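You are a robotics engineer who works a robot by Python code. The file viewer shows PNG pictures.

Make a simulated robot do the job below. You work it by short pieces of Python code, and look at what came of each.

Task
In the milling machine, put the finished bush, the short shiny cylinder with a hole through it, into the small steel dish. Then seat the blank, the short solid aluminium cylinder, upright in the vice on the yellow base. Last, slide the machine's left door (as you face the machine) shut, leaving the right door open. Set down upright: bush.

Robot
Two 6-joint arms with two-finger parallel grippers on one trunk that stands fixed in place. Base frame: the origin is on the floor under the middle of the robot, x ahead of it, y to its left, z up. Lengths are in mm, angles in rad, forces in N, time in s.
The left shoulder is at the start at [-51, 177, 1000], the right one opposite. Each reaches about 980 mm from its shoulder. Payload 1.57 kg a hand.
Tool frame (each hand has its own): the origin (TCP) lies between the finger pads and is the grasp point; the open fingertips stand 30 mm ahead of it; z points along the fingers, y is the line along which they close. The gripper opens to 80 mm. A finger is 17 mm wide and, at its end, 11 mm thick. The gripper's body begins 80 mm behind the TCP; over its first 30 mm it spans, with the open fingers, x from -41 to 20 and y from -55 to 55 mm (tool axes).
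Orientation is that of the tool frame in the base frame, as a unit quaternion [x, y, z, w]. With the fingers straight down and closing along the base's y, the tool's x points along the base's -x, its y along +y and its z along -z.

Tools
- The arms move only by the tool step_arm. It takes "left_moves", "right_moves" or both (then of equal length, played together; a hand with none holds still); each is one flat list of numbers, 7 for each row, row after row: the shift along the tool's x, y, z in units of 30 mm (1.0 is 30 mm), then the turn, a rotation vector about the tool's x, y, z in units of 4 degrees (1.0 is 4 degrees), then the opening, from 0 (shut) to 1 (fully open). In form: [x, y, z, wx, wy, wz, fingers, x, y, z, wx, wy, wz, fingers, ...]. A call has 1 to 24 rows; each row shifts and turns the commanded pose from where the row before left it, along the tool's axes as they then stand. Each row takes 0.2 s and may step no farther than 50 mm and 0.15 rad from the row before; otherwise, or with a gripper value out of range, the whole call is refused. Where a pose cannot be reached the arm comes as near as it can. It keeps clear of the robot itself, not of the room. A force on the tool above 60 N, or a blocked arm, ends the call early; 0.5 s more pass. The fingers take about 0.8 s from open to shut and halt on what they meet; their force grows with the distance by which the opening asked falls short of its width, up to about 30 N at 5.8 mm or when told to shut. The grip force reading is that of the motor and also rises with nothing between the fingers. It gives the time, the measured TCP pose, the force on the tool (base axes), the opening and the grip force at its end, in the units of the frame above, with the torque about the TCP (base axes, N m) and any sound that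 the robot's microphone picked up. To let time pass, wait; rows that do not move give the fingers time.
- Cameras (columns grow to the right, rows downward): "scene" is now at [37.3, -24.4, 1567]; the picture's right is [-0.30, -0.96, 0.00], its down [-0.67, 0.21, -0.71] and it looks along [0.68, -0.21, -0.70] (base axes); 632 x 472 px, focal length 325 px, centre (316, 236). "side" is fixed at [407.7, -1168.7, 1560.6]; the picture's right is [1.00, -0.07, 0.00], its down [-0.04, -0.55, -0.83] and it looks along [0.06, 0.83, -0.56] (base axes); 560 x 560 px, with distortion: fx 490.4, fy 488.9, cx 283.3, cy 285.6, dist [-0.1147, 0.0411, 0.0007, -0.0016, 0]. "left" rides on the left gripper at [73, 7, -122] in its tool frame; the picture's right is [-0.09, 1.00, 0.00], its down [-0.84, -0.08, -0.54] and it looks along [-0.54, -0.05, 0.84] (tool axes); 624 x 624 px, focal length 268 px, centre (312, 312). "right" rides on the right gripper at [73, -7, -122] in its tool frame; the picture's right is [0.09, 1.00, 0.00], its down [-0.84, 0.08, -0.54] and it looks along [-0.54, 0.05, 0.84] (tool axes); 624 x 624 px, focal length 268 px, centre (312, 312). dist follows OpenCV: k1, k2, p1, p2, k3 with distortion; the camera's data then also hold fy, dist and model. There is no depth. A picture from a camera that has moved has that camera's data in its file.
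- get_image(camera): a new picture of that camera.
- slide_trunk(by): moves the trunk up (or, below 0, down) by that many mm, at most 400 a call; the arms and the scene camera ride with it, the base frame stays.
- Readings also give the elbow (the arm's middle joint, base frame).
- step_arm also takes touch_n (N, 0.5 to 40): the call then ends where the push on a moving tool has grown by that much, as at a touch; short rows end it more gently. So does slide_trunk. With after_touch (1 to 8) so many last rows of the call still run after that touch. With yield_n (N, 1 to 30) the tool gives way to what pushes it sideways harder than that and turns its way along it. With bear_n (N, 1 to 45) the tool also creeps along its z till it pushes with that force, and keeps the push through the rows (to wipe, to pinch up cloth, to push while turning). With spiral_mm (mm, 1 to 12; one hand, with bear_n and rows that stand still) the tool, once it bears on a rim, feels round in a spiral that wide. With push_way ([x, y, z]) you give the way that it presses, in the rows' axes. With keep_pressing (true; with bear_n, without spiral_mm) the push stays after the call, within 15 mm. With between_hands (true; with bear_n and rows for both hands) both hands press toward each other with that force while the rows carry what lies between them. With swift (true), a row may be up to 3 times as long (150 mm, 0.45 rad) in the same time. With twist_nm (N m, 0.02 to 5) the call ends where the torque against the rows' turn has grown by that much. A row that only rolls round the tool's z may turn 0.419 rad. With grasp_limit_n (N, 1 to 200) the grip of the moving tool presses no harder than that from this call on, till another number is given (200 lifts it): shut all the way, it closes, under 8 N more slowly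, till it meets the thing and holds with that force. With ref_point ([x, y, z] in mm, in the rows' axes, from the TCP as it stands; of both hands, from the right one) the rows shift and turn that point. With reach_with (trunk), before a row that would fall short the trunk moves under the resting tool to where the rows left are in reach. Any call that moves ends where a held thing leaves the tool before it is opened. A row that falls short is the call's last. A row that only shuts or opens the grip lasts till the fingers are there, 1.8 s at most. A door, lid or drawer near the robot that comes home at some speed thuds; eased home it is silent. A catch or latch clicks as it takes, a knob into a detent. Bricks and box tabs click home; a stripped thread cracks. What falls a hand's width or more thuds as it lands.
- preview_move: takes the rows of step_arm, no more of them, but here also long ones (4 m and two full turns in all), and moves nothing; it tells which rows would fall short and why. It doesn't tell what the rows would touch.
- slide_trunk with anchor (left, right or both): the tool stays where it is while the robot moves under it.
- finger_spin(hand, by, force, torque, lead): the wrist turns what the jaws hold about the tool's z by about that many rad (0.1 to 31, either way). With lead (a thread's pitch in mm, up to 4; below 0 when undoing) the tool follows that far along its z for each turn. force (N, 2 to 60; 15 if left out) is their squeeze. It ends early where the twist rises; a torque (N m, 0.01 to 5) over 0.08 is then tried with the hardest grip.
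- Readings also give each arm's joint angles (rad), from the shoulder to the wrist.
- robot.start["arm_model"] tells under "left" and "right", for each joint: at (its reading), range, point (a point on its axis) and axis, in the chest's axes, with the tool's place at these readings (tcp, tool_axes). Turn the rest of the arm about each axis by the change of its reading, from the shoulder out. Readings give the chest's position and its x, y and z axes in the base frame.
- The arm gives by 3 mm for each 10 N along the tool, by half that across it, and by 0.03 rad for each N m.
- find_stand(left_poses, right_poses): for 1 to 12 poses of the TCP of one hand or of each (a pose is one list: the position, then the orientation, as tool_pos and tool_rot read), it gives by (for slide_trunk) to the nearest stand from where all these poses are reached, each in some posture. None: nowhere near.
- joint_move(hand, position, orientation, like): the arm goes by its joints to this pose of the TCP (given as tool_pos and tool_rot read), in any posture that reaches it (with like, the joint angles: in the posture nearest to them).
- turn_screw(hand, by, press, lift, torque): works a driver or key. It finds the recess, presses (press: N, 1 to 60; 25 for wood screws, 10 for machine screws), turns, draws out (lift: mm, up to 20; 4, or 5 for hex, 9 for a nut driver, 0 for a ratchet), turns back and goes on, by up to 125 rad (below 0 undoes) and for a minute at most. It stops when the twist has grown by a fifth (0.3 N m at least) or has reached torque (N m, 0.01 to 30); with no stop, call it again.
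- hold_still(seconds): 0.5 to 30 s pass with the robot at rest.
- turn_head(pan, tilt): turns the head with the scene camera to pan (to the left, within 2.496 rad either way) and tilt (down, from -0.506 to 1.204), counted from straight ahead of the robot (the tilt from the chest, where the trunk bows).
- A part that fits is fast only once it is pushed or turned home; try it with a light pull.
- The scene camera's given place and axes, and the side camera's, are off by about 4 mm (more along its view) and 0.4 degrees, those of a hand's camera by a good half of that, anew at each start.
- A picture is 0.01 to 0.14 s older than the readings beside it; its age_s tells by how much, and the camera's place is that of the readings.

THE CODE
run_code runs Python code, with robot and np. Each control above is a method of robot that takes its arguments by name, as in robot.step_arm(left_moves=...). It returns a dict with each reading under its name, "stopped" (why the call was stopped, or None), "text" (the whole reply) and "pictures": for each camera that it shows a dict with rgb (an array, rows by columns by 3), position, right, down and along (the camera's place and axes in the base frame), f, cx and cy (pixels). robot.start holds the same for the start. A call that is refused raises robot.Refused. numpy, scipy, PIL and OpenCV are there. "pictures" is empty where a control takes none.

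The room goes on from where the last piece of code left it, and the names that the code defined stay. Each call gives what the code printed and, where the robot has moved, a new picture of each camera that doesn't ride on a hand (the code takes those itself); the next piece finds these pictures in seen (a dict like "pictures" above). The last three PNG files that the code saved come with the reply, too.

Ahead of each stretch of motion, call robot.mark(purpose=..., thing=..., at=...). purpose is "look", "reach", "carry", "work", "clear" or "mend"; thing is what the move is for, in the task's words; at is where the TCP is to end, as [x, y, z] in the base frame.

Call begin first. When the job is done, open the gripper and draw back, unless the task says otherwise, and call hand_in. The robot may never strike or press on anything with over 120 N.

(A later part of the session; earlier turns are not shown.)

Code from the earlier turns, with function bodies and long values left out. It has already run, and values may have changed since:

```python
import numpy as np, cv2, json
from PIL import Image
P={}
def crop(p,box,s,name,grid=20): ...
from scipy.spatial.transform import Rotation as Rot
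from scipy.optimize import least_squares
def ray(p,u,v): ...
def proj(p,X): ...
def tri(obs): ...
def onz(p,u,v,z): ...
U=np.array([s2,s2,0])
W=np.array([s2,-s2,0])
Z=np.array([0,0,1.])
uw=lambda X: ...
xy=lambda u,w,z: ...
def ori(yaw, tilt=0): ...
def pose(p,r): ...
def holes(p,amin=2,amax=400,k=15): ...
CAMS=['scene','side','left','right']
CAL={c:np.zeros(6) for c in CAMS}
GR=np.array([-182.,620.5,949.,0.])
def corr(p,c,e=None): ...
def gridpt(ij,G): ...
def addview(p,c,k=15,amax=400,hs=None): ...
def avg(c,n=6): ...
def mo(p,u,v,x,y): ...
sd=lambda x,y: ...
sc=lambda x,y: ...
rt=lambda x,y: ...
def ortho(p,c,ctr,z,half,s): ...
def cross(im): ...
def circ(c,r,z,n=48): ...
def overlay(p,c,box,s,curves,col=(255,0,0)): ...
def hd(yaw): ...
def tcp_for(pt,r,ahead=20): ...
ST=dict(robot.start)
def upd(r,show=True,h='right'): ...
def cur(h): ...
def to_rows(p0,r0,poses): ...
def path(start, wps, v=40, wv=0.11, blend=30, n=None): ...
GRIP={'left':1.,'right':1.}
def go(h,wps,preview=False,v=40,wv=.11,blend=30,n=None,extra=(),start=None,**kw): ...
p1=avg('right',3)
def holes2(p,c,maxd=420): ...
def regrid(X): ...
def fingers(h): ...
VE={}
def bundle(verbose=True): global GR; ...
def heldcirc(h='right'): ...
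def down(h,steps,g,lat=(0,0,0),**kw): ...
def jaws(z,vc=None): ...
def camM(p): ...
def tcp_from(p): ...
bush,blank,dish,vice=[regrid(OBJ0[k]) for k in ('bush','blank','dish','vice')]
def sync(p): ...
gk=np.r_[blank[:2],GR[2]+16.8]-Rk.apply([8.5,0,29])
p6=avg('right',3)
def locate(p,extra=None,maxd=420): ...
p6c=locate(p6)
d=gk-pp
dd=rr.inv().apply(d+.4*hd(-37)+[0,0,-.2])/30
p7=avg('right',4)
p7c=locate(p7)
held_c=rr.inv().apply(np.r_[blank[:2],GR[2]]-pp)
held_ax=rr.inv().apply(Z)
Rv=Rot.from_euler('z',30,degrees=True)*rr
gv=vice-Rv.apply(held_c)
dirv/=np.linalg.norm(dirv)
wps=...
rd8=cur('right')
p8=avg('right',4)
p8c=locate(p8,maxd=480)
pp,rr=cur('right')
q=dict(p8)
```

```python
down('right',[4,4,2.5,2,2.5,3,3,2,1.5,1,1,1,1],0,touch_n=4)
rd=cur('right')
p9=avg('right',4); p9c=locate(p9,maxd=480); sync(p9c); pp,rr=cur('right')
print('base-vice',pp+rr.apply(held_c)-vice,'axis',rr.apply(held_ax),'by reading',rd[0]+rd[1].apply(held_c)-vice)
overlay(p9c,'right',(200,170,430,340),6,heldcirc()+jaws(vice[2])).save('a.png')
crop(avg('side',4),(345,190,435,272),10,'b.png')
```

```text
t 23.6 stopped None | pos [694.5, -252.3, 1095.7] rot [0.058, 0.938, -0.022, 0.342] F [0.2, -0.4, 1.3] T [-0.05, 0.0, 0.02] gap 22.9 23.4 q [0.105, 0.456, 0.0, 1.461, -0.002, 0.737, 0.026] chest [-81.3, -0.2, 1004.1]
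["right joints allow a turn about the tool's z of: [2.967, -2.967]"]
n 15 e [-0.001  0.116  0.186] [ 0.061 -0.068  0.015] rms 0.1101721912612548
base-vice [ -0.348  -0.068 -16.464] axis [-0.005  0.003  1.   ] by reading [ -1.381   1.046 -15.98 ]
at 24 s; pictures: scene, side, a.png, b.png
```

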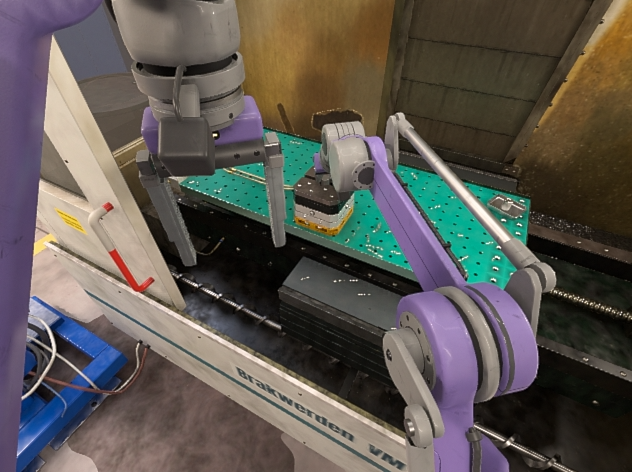

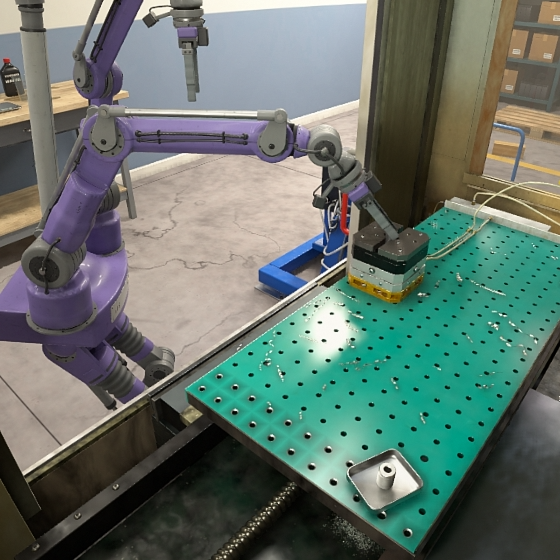

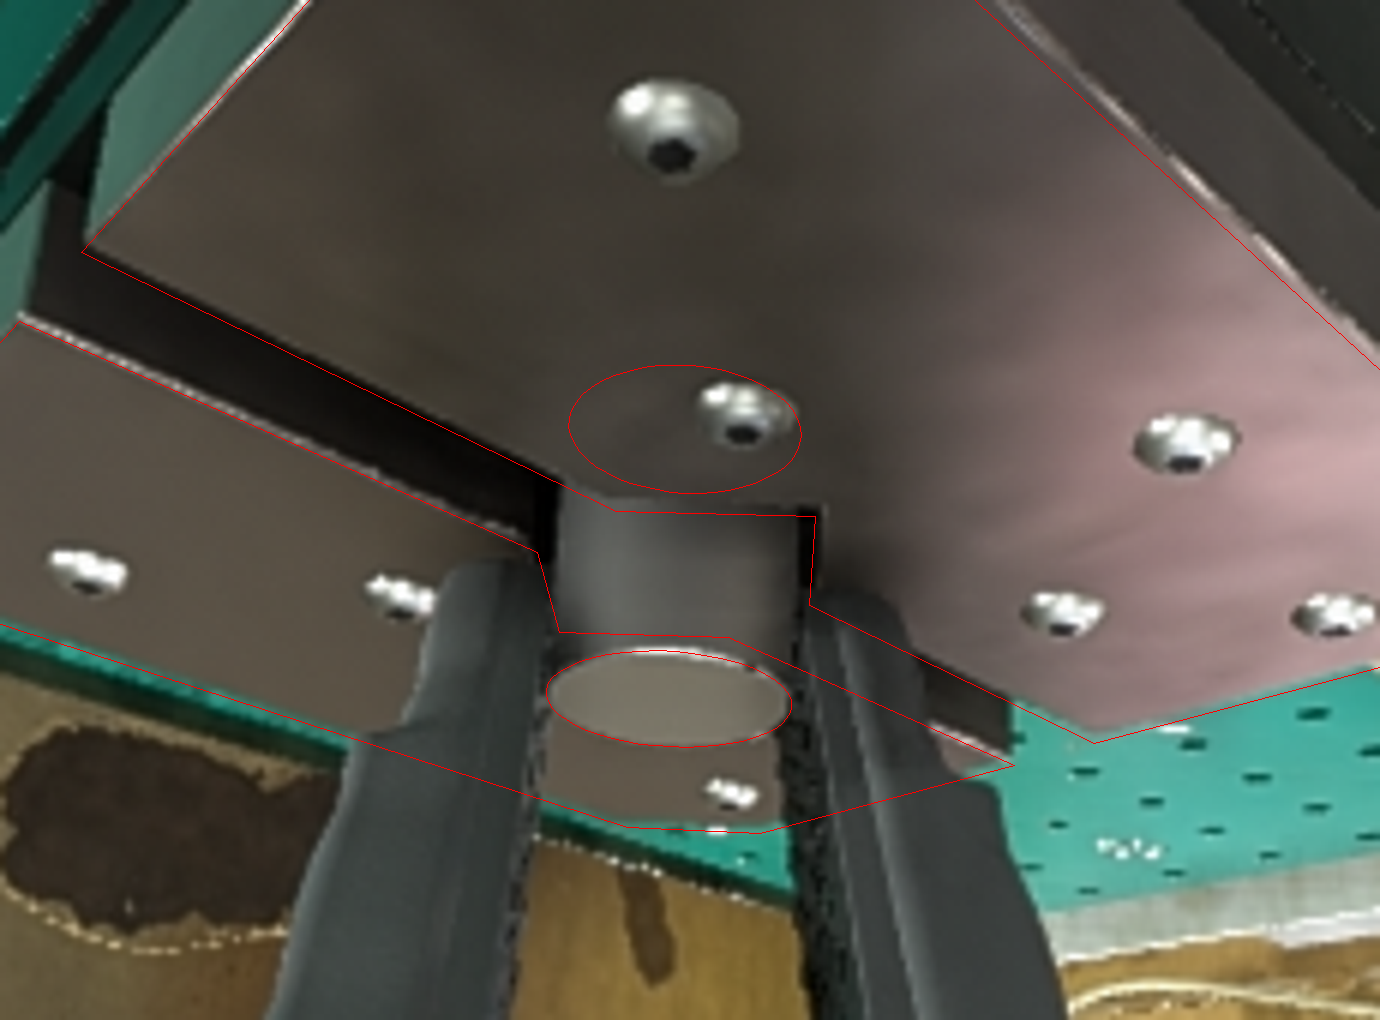

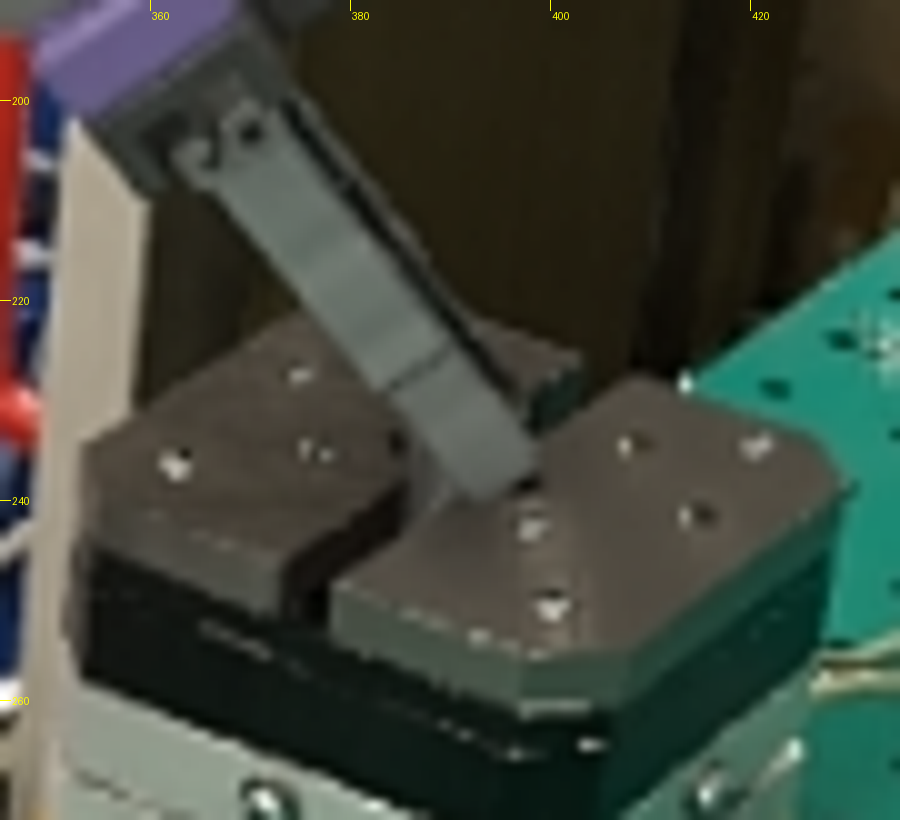

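```python
q=dict(p8); q['rgb']=(255*np.clip(p8['rgb']/60.,0,1)**.6).astype(np.uint8)
crop(q,(190,130,390,280),7,'a.png',10)
# fit the jaws' top in both hand views
c8=corr(p8c,'right'); c9=corr(p9c,'right'); c1=corr(p1,'right',CAL['right']+VE[4])
top=onz(c8,130+332/4,80+381/4,vice[2]); print('far jaw corner',uw(top))
for nm,(u,v) in {'jaw corner bottom':(130+350/4,80+303/4)}.items():
    o,d=ray(c8,u,v); t=((top-o)[:2]@d[:2])/(d[:2]@d[:2]); print(nm,(o+t*d)-top)
e=xy(uw(vice)[0]+13,uw(vice)[1]+6,vice[2]); o,d=ray(c8,325,222.7); t=((e-o)[:2]@d[:2])/(d[:2]@d[:2]); print('pocket wall bottom',(o+t*d)-e)
e=xy(uw(vice)[0]+64,uw(vice)[1]+6,vice[2]); print(proj(c8,e))
print(tri([(c8,130+332/4,80+381/4),(c9,200+22/6,170+318/6),(c1,410+257/6,300+391/6)]))
print(tri([(c8,130+376/4,80+323/4),(c9,200+88/6,170+245/6),(c1,410+329/6,300+404/6)]))
print(tri([(c8,337.7,212.3),(c9,200+822/6,170+507/6)]),vice)
q=dict(p9); q['rgb']=(255*np.clip(p9['rgb']/140.,0,1)**.7).astype(np.uint8)
crop(q,(255,235,370,310),11,'b.png',10)
```

```text
far jaw corner [ 255.794  686.414 1067.832]
jaw corner bottom [  0.111   0.193 -12.556]
pocket wall bottom [  0.022   0.627 -12.58 ]
[368.879 264.69 ]
(array([ 667.082, -304.733, 1066.814]), [0.3, 0.1, 0.4])
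(array([ 657.932, -295.615, 1067.091]), [0.4, 0.1, 0.4])
(array([ 696.238, -241.096, 1065.438]), [0.2, 0.2]) [ 707.242 -254.952 1067.832]
at 24 s; pictures: a.png, b.png
```

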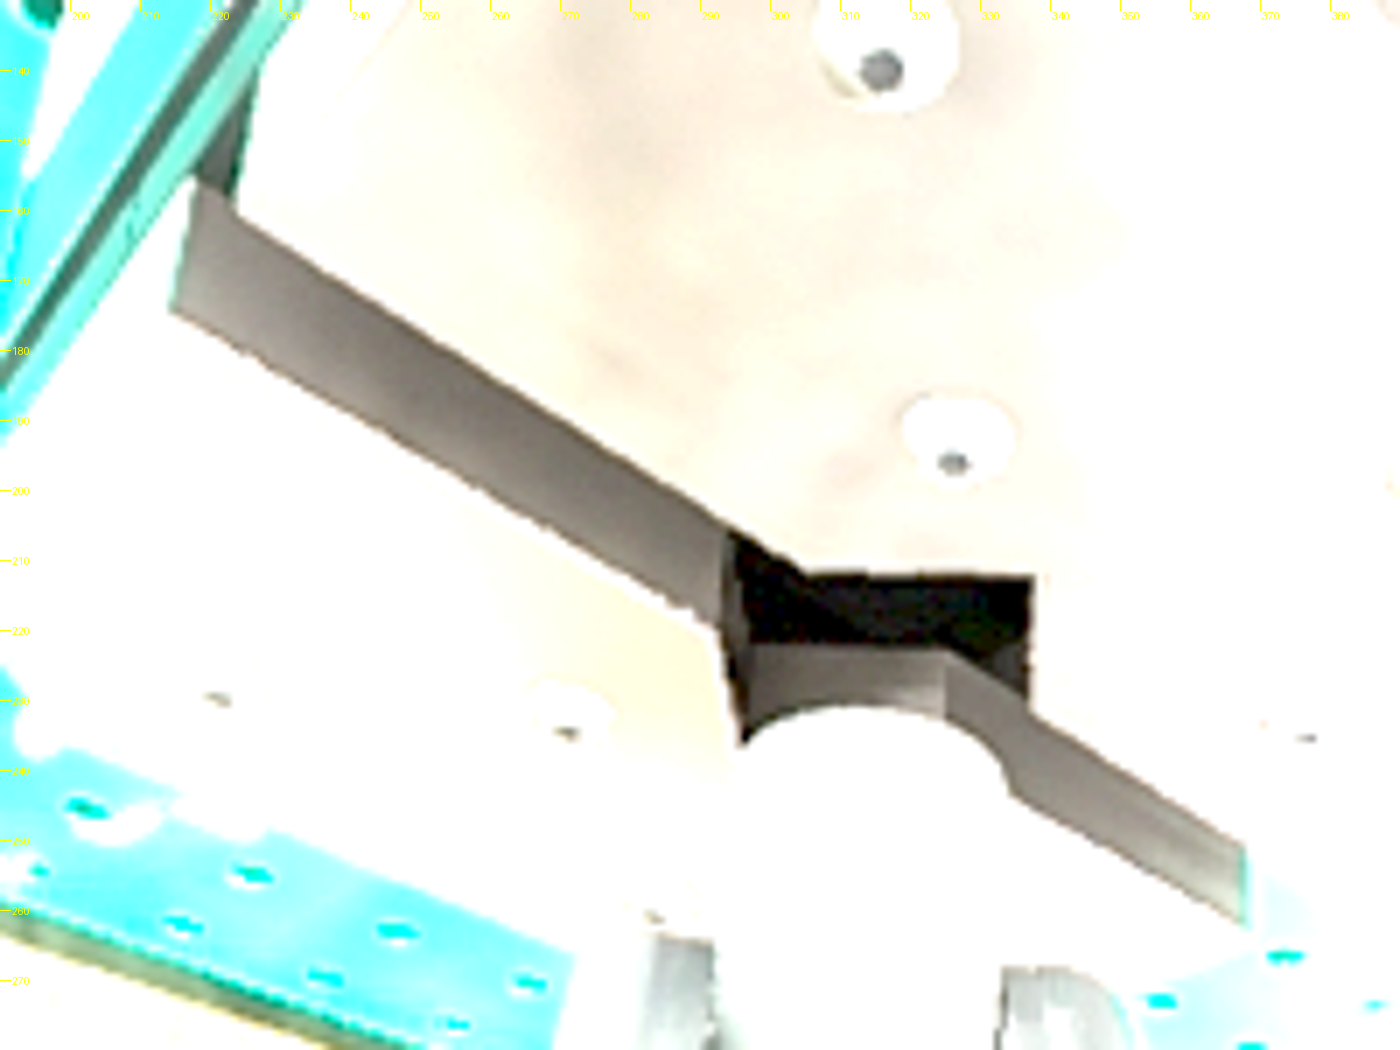

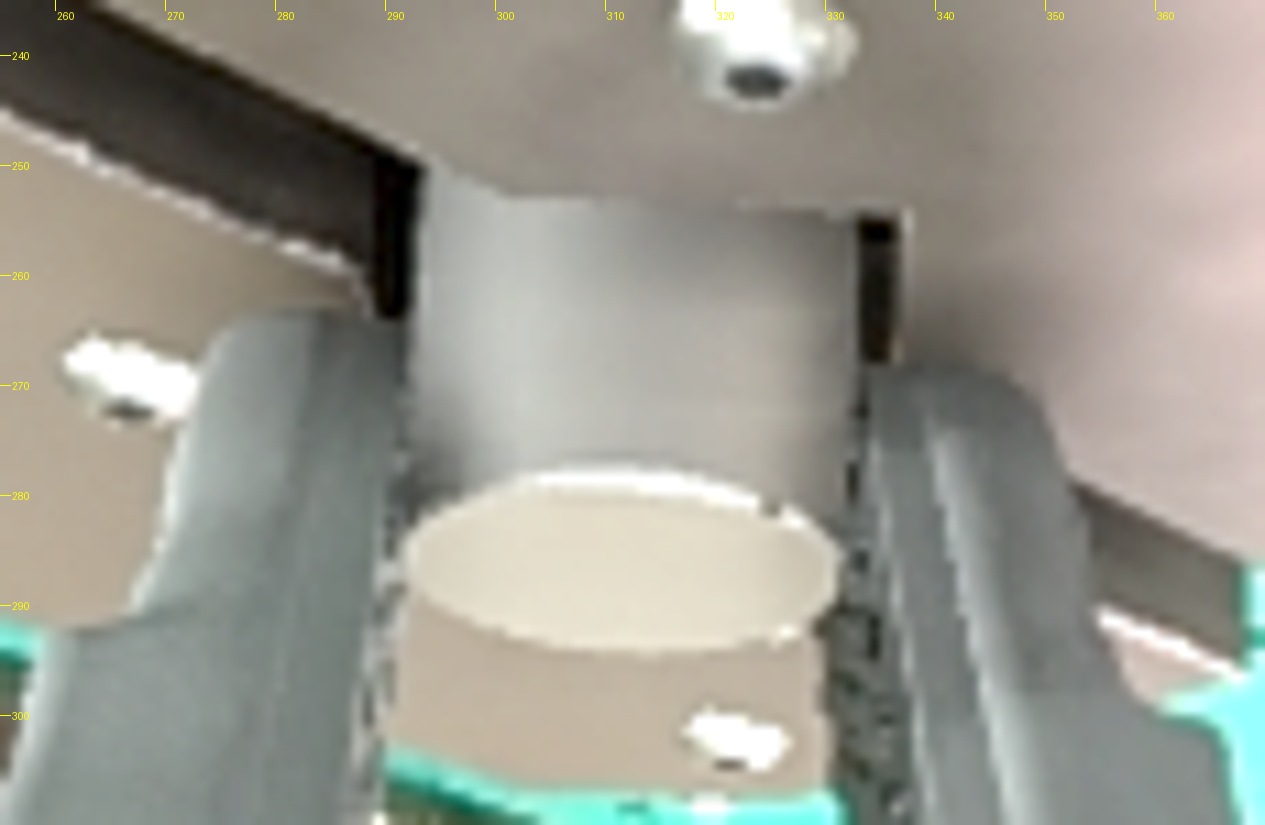

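```python
upv=pp+[0,0,55]-35*hd(-7)
robot.mark(purpose='clear',thing='blank',at=[float(v) for v in upv])
upd(robot.step_arm(right_moves=[0,0,0,0,0,0,.33, 0,0,0,0,0,0,.46])); GRIP['right']=.46
p10=avg('right',4); p10c=locate(p10,maxd=480)
overlay(p10c,'right',(255,235,370,310),11,[circ(vice,12,1067+h) for h in (10,)]).save('a.png')
ps_=avg('side',4)
overlay(ps_,'side',(365,210,415,260),16,[circ(vice,12,1067+h) for h in (10,)]).save('b.png')
```

```text
t 24.4 stopped None | pos [694.5, -251.9, 1095.7] rot [0.058, 0.938, -0.022, 0.342] F [0.3, -0.4, 0.1] T [0.02, 0.03, -0.03] gap 36.7 0.0 q [0.103, 0.456, 0.0, 1.461, -0.003, 0.737, 0.028] chest [-81.3, -0.2, 1004.1]
["right joints allow a turn about the tool's z of: [2.967, -2.967]"]
n 16 e [0.052 0.085 0.22 ] [ 0.059 -0.074  0.01 ] rms 0.10579690347389348
at 24 s; pictures: scene, side, a.png, b.png
```

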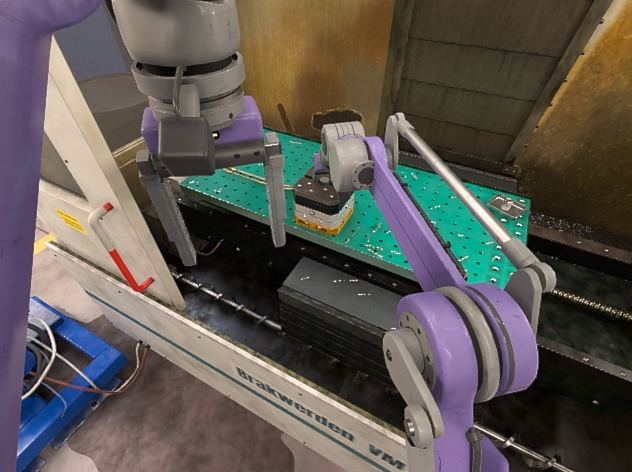

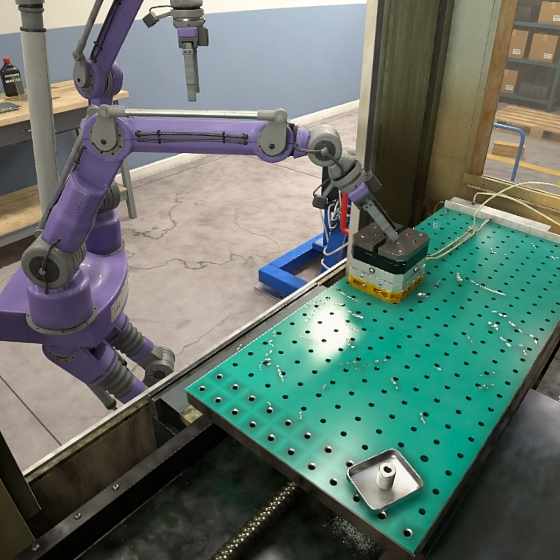

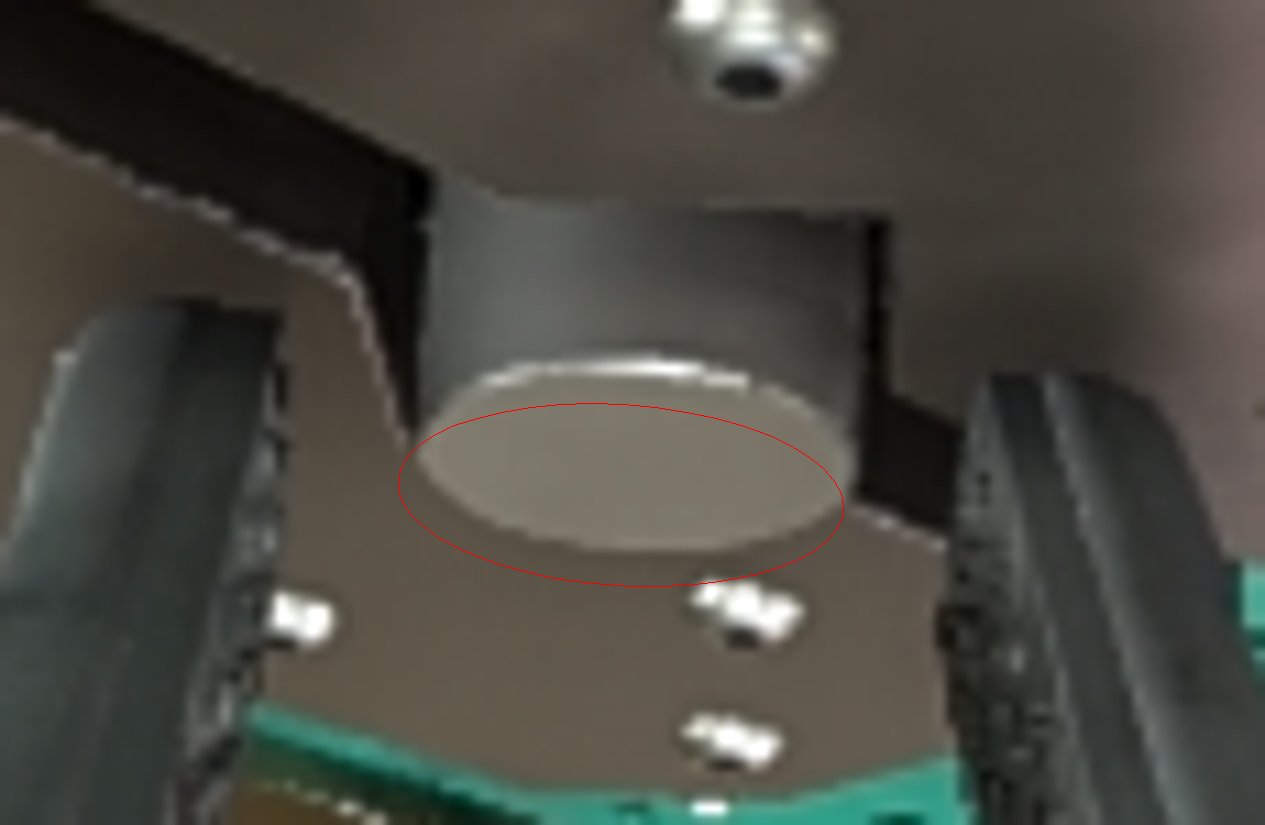

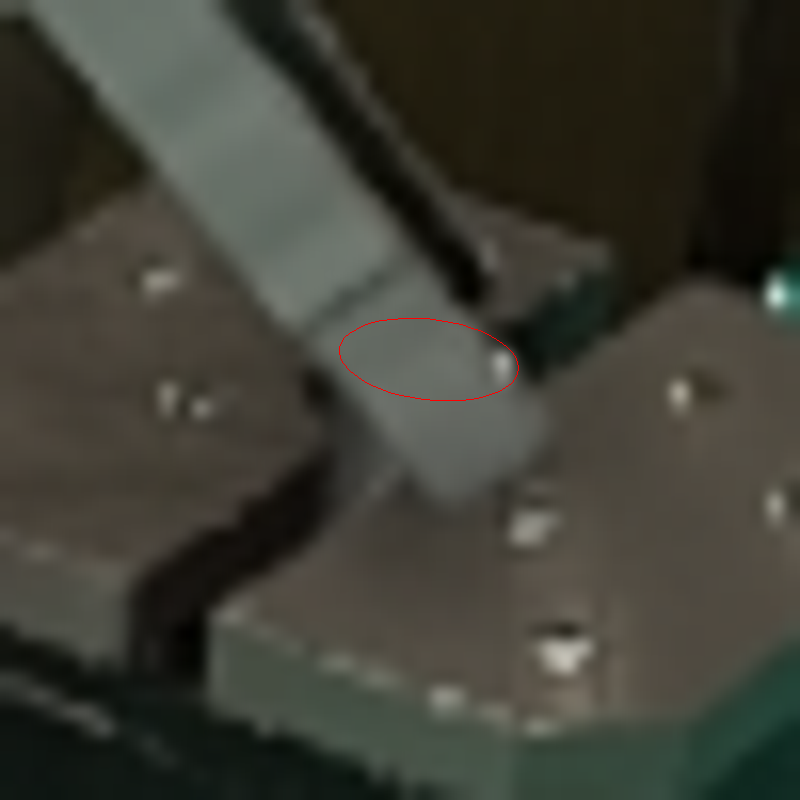

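```python
p,r=cur('right'); park=np.array([250,-430,1210.]); Rp=ori(-40,10)
wps=[(p+[0,0,55]-30*hd(-7),r,.46),(park,Rp,1.)]
go('right',wps,preview=True,blend=25)
robot.mark(purpose='clear',thing='blank',at=[float(v) for v in park])
go('right',wps,blend=25)
S,D,L,R=[corr(P[c],c) for c in CAMS]
sd=lambda x,y:(D,300+x/6,100+y/6); sc=lambda x,y:(S,20+x/6,150+y/6); rt=lambda x,y:(R,440+x/5,280+y/5)
Hm,e=tri([sd(279,490),sc(555,603),rt(697,550)]);print('handle',uw(Hm),e)
for nm,o in [('root',[sc(545,328),rt(785,788)]),('door outer',[sc(953,975),rt(187,165)]),('door inner',[sc(997,942),rt(140,190)]),('cover L',[(S,279,289),(L,296,298),(R,423,300)]),('cover R',[(S,491.5,387),(L,78,148),(R,264,67)])]:
    X,e=tri(o);print(nm,uw(X),e)
print('blue corner',onz(S,127,355,80),onz(L,432,276,80))
a=avg('side',4); b=avg('scene',4)
M=Image.new('RGB',(1400,700)); M.paste(overlay(a,'side',(365,210,415,260),14,[circ(vice,12,1075)]),(0,0)); M.paste(overlay(b,'scene',(300,155,350,205),14,[circ(vice,12,1075)]),(700,0)); M.save('a.png')
Rh=ori(-45,55); hu,hw,_=uw(Hm)
gh=tcp_for(xy(hu,hw,1000),Rh,6); pre_h=gh-Rh.apply([0,0,75])
go('left',[(pre_h,Rh,.7)],preview=True)
p0,r0=cur('left')
print(robot.preview_move(left_moves=to_rows(p0,r0,[(pre_h,Rh,.7),(gh,Rh,.7)]+[(gh-U*s,Rh,0) for s in range(40,661,40)]))['text'])
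```

```text
18 every row is in reach
t 28.3 stopped None | pos [250.7, -431.8, 1208.5] rot [0.339, 0.937, -0.027, 0.082] F [-0.6, 0.0, 0.1] T [-0.02, 0.01, 0.02] gap 79.9 0.1 q [0.834, -0.227, 0.0, 1.169, 0.133, 1.311, -0.152] chest [-81.3, -0.2, 1004.1]
["right joints allow a turn about the tool's z of: [3.142, -2.793]"]
 rows 18 err [ 0.7 -1.8 -1.5] [ 0.284 -0.106  0.246]
handle [714.232 295.893 972.48 ] [1.4, 2.5, 1.2]
root [ 705.646  342.59  1082.574] [2.1, 2.1]
door outer [674.797 349.277 637.731] [2.3, 2.3]
door inner [677.325 380.638 630.572] [0.8, 0.8]
cover L [346.14  465.164 841.082] [1.5, 4.0, 4.0]
cover R [-197.877  462.651  845.724] [1.8, 2.1, 0.5]
blue corner [970.391 621.175  80.   ] [928.873 612.128  80.   ]
21 every row is in reach
every row is in reach
at 28 s; pictures: scene, side, a.png
```

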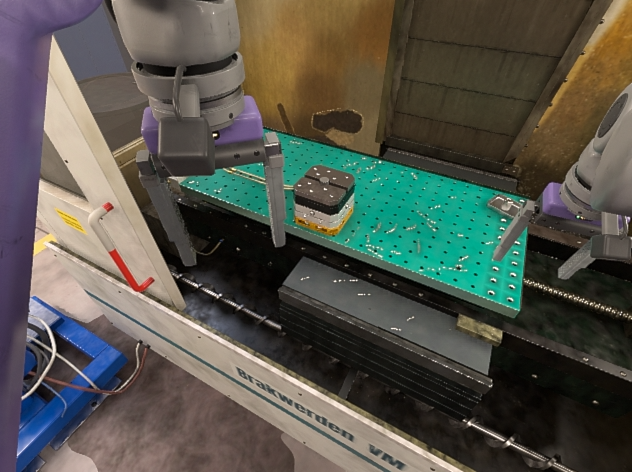

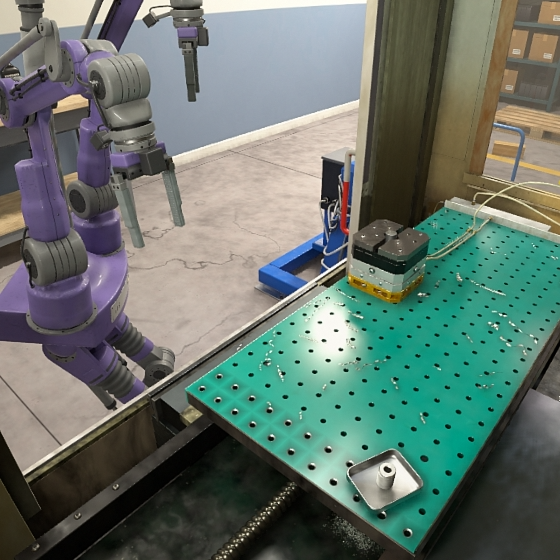

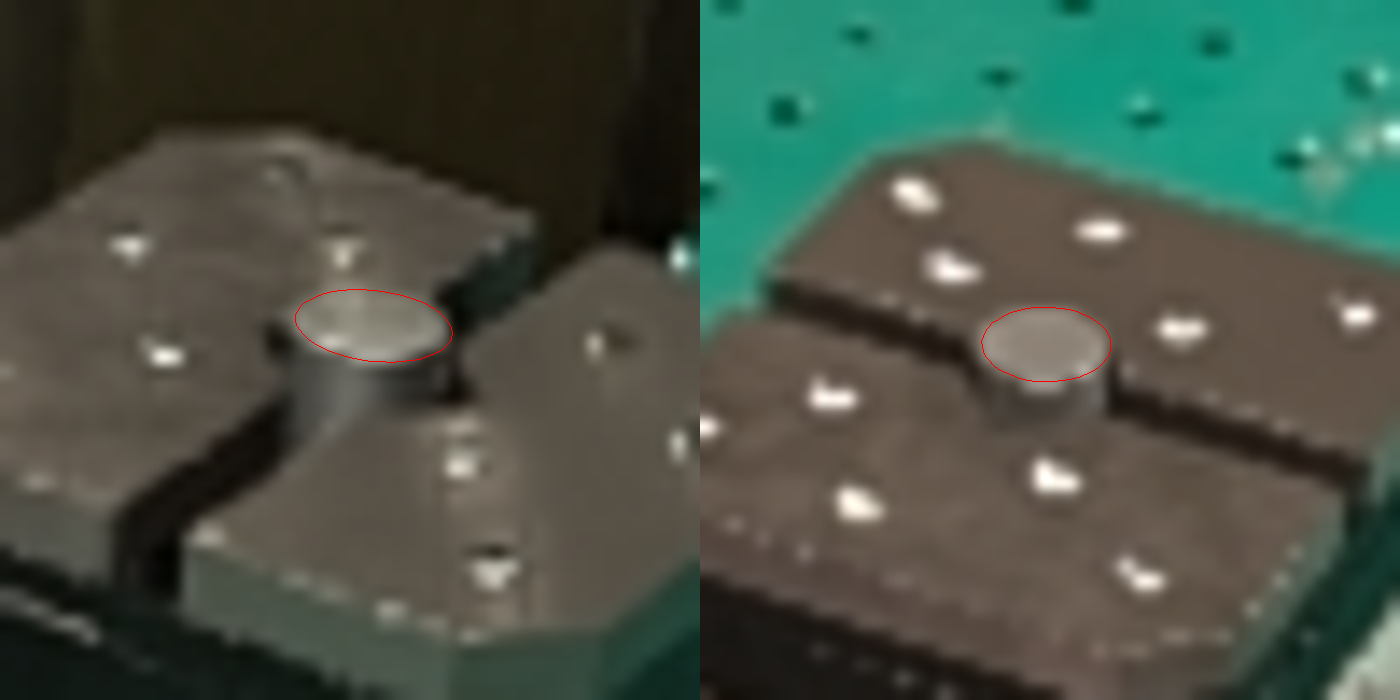

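```python
robot.mark(purpose='reach',thing='left door',at=[float(v) for v in gh])
go('left',[(pre_h,Rh,.7)])
pl=avg('left',3)
bar=[np.array([xy(hu+s,hw,800),xy(hu+s,hw,1070)]) for s in(-8.5,8.5)]+[circ(Hm,8.5,Hm[2]),circ(Hm,8.5,1000)]
overlay(pl,'left',(0,0,624,624),2,bar+fingers('left')).save('a.png')
```

```text
t 33.0 stopped None | pos [666.8, 342.8, 1047.5] rot [0.338, 0.819, -0.176, 0.428] F [-0.4, -0.2, -0.7] T [-0.03, -0.02, -0.01] gap 57.1 0.1 q [0.48, 0.681, 0.0, 1.618, 1.031, 1.25, -1.497] chest [-81.3, -0.2, 1004.1]
["left joints allow a turn about the tool's z of: [1.396, -4.363]"]
 rows 21 err [-0.548  0.073  1.04 ] [-0.069 -0.154  0.179]
at 33 s; pictures: scene, side, a.png
```

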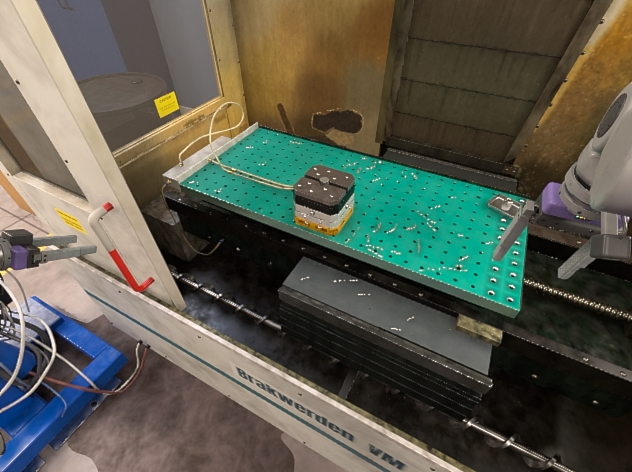

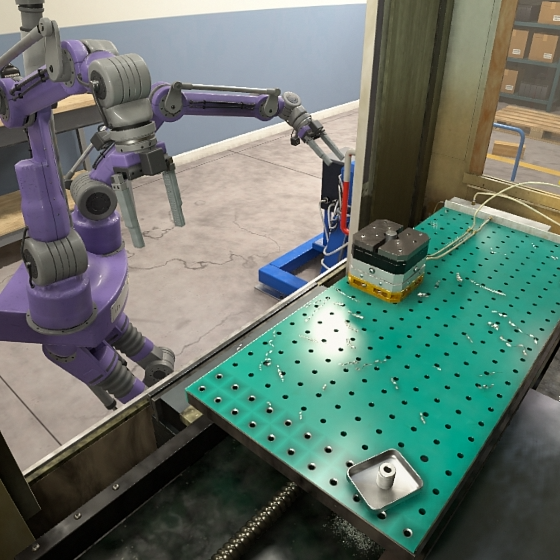

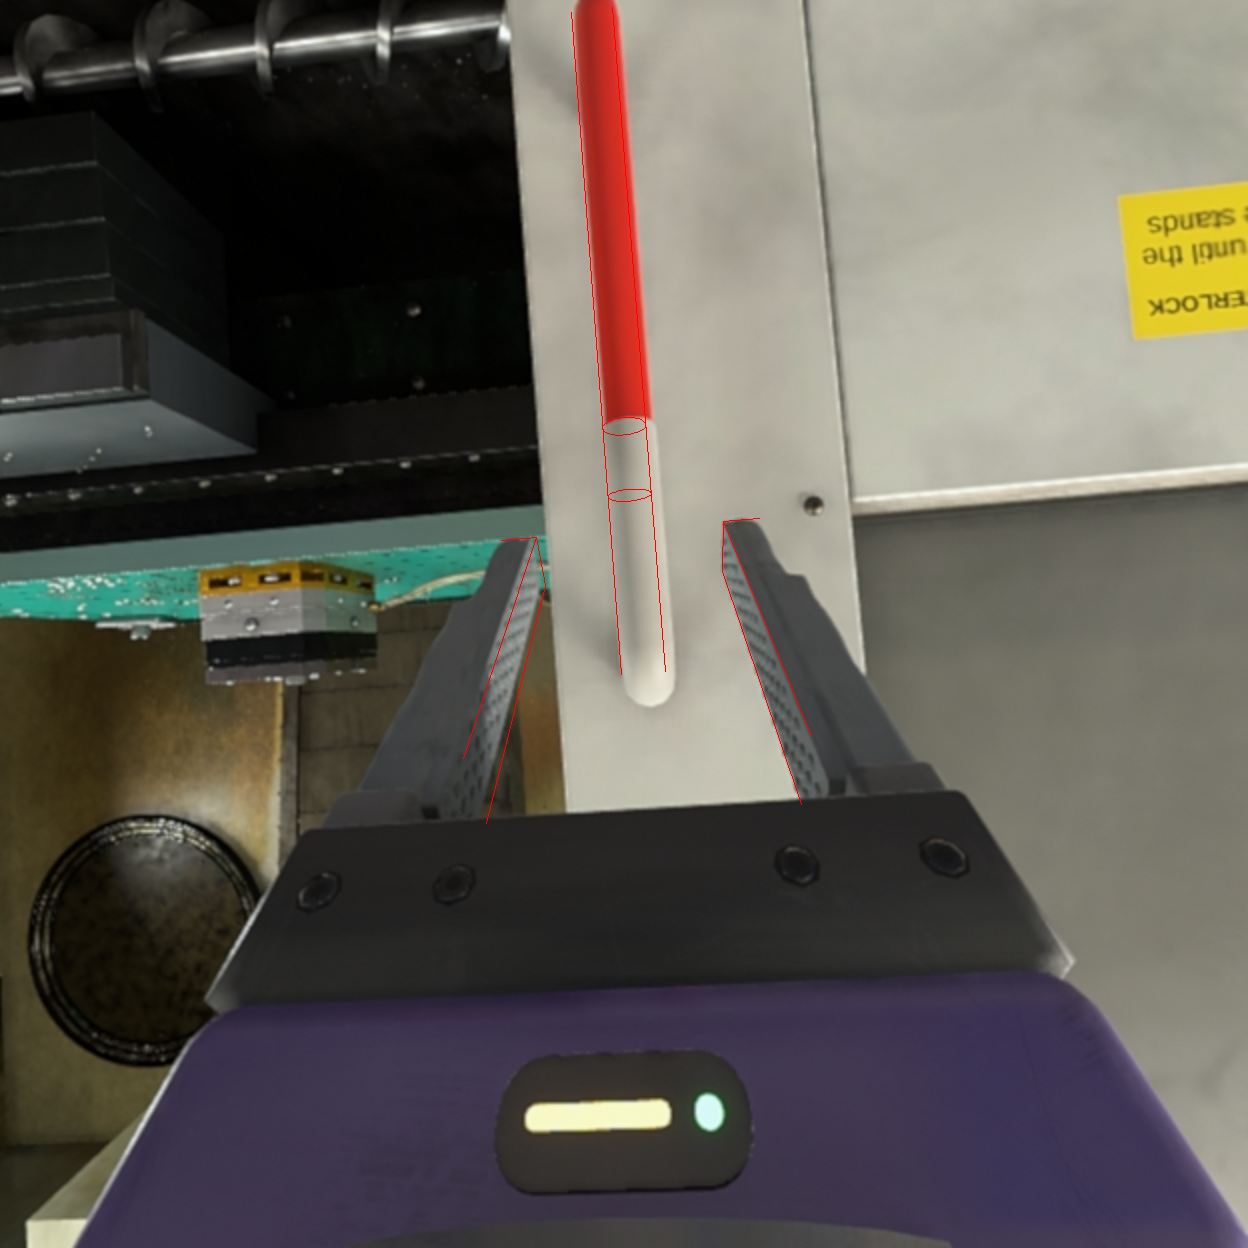

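```python
gh=tcp_for(xy(hu+1.6,hw,1000),Rh,6)
go('left',[(gh,Rh,.6)],v=22,extra=(0,),grasp_limit_n=200)
pl=avg('left',2); crop(pl,(0,0,624,624),1,'a.png',0)
print(uw(cur('left')[0]))
```

```text
t 34.9 stopped None | pos [714.0, 299.9, 1004.2] rot [0.339, 0.819, -0.176, 0.429] F [3.4, 3.3, 1.7] T [0.0, -0.05, -0.01] gap 19.0 30.1 q [0.389, 0.803, 0.0, 1.648, 1.016, 1.176, -1.449] chest [-81.1, -0.1, 1004.2]
["left joints allow a turn about the tool's z of: [1.571, -4.363]"]
 rows 6 err [ 2.078 -0.517  0.759] [-0.059 -0.268  0.106]
[ 716.936  292.813 1004.2  ]
at 35 s; pictures: scene, side, a.png
```

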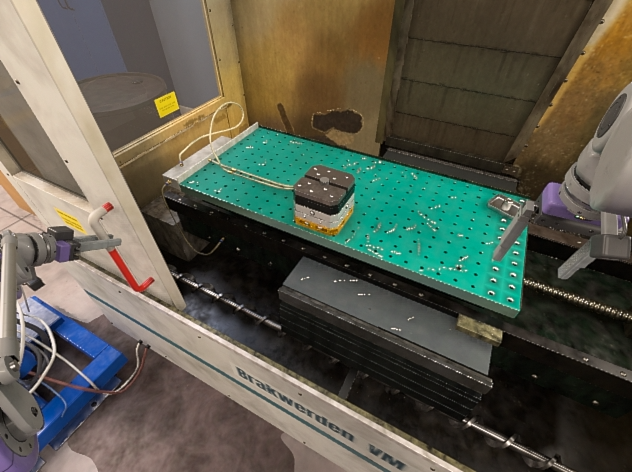

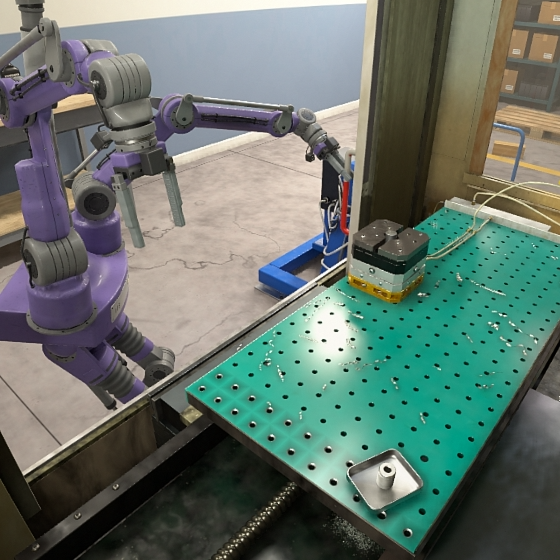

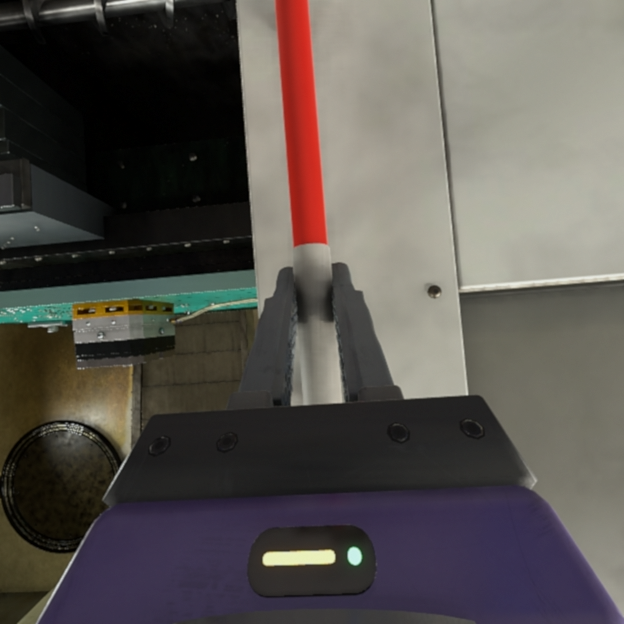

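```python
p,r=cur('left'); h0=p.copy()
robot.mark(purpose='work',thing='left door',at=[float(v) for v in p-600*U])
go('left',[(p-540*U,r,0)],n=24,yield_n=12)
print(uw(cur('left')[0]),'F uw',uw(np.array(ST['left_contact_force'])))
pl=avg('left',2); crop(pl,(0,0,624,624),1,'a.png',0)
```

```text
t 40.1 stopped None | pos [334.8, -78.0, 1004.0] rot [0.337, 0.822, -0.174, 0.425] F [11.2, 6.4, 0.1] T [0.11, 0.05, 0.19] gap 19.0 30.1 q [-0.504, -0.304, 0.0, 2.112, 0.361, 0.555, -0.529] chest [-79.3, 1.7, 1005.3]
["left joints allow a turn about the tool's z of: [2.443, -3.491]"]
 rows 24 err [ 2.638  3.938 -0.2  ] [0.305 0.485 0.322]
[ 181.585  291.894 1004.   ] F uw [12.445  3.394  0.1  ]
at 40 s; pictures: scene, side, a.png
```

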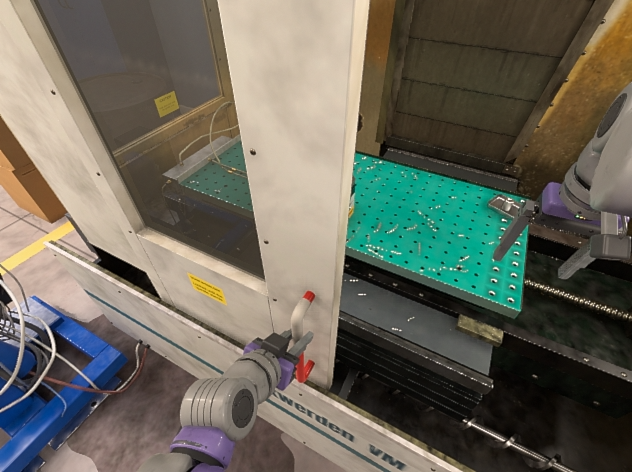

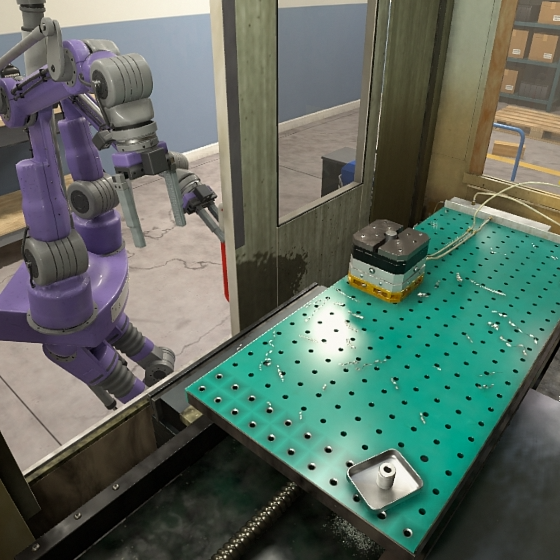

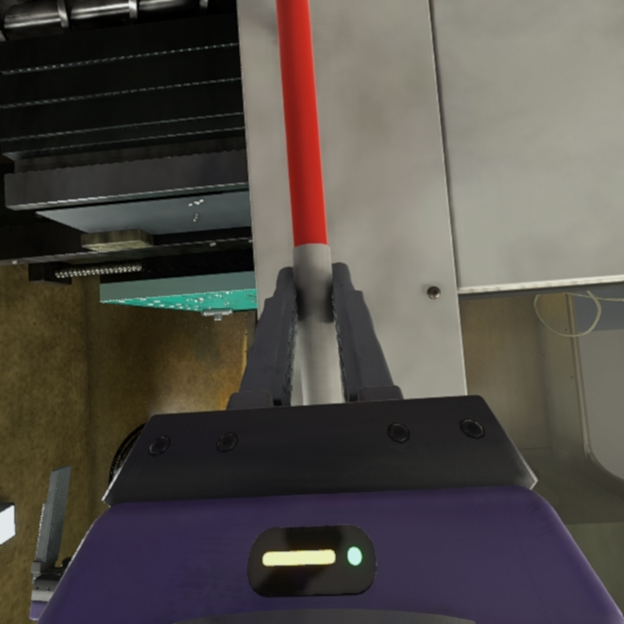

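```python
p,r=cur('left')
ps=[(p-U*s,r,0) for s in np.cumsum([5]*11+[3]*13)]
upd(robot.step_arm(left_moves=to_rows(p,r,ps),touch_n=14),h='left')
print(uw(cur('left')[0]),'travel',(h0-cur('left')[0])@U,'F uw',uw(np.array(ST['left_contact_force'])))
pl=avg('left',2); crop(pl,(0,0,624,624),1,'a.png',0)
crop(avg('scene',3),(0,0,632,472),2,'b.png',0)
```

```text
t 42.1 stopped stopped in row 7 (left hand): the force on the tool changed by as much as was asked; the commanded pose now lies on the row's line, as far along as the tool got | pos [317.5, -95.3, 1004.5] rot [0.337, 0.821, -0.175, 0.426] F [9.6, 5.2, -0.1] T [-0.07, -0.07, 0.02] gap 19.0 29.9 q [-0.59, -0.318, 0.0, 2.115, 0.223, 0.529, -0.368] chest [-79.6, 1.5, 1005.2]
["left joints allow a turn about the tool's z of: [2.618, -3.316]", 'heard: thud', "stopped in row 7 (left hand): the force on the tool changed by as much as was asked; the commanded pose now lies on the row's line, as far along as the tool got"]
[ 157.119  291.894 1004.5  ] travel 559.8164386653897 F uw [10.465  3.111 -0.1  ]
at 42 s; pictures: scene, side, a.png, b.png
```

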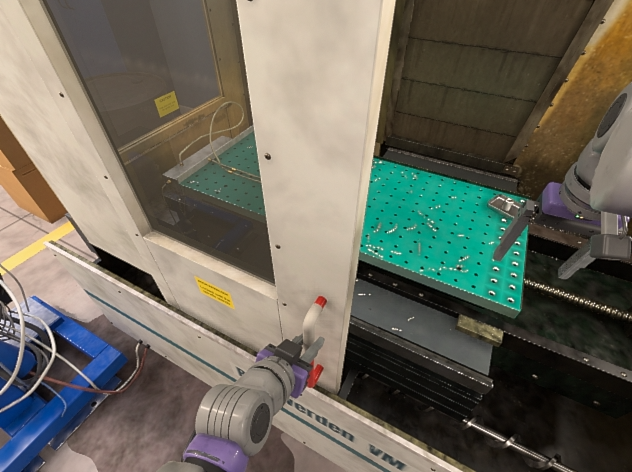

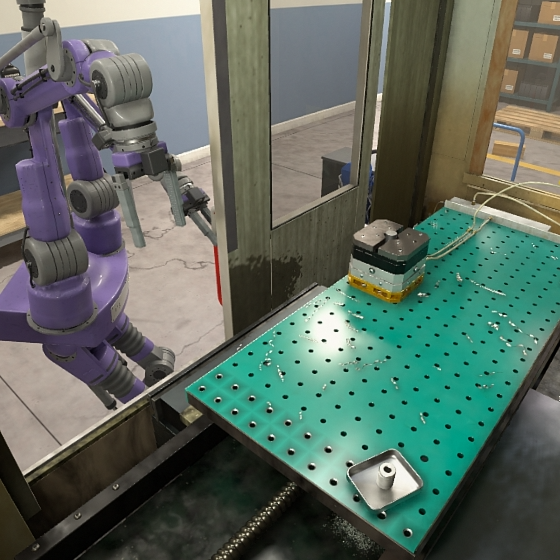

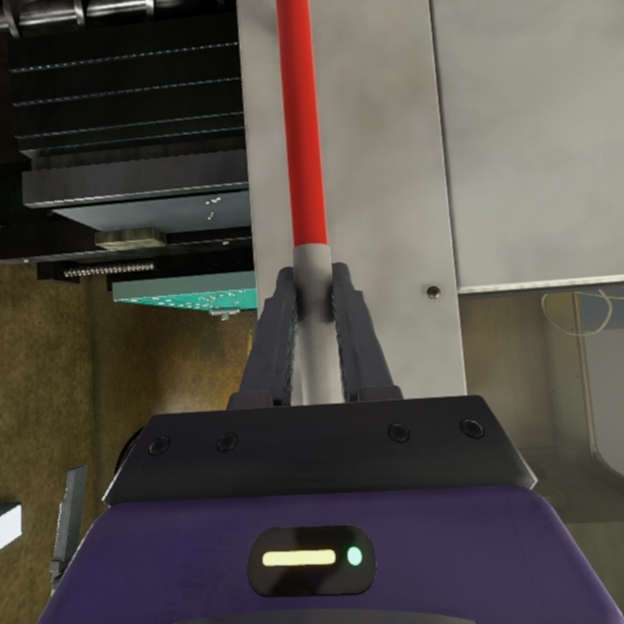

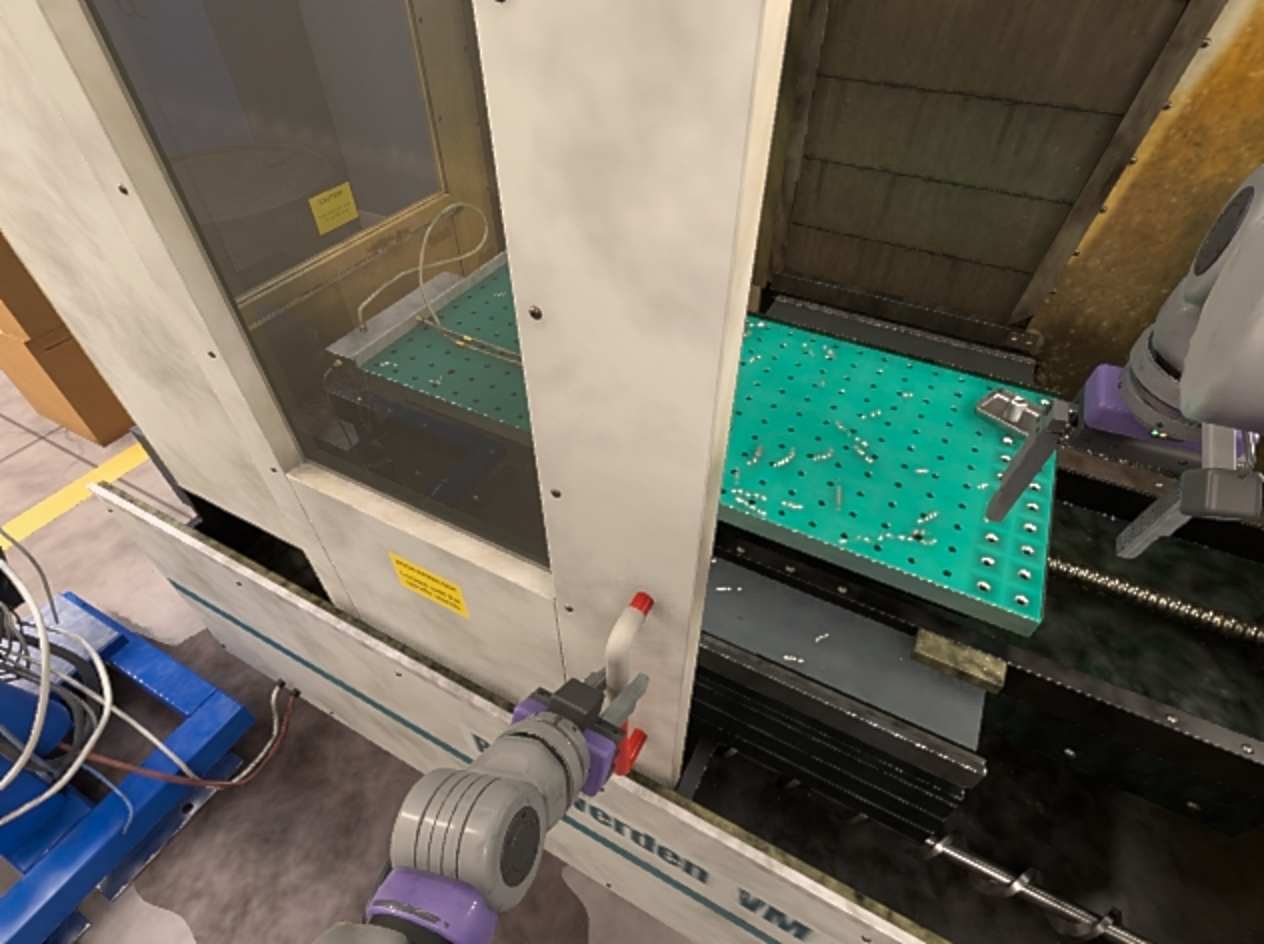

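```python
def onw(p,u,v,w):
    o,d=ray(p,u,v); return uw(o+d*(w-o@W)/(d@W))
print('lettering ends',onw(S,237,372,297),onw(S,405,465,297),'centre bracket',uw(tri([(S,352,375),(R,357,189),(L,245,207)])[0]))
Sn=corr(seen['scene'],'scene'); print('door edge',onw(Sn,338.5,393,349),onw(Sn,383,0,349),'right F',ST['right_contact_force'])
p,r=cur('left'); back=p-r.apply([0,0,55]); end=xy(175,210,1120); Re=ori(-42,35)
wps=[(back,r,.8),(end,Re,1.)]
GRIP['left']=.7
go('left',wps,preview=True,v=30,blend=20)
```

```text
lettering ends [409.491 297.    586.127] [-100.999  297.     626.01 ] centre bracket [ 99.175 441.68  582.106]
door edge [103.933 349.    692.154] [ 112.971  349.    1516.246] right F [0.0, -0.5, 1.3]
7 every row is in reach
at 42 s; pictures: scene, side
```

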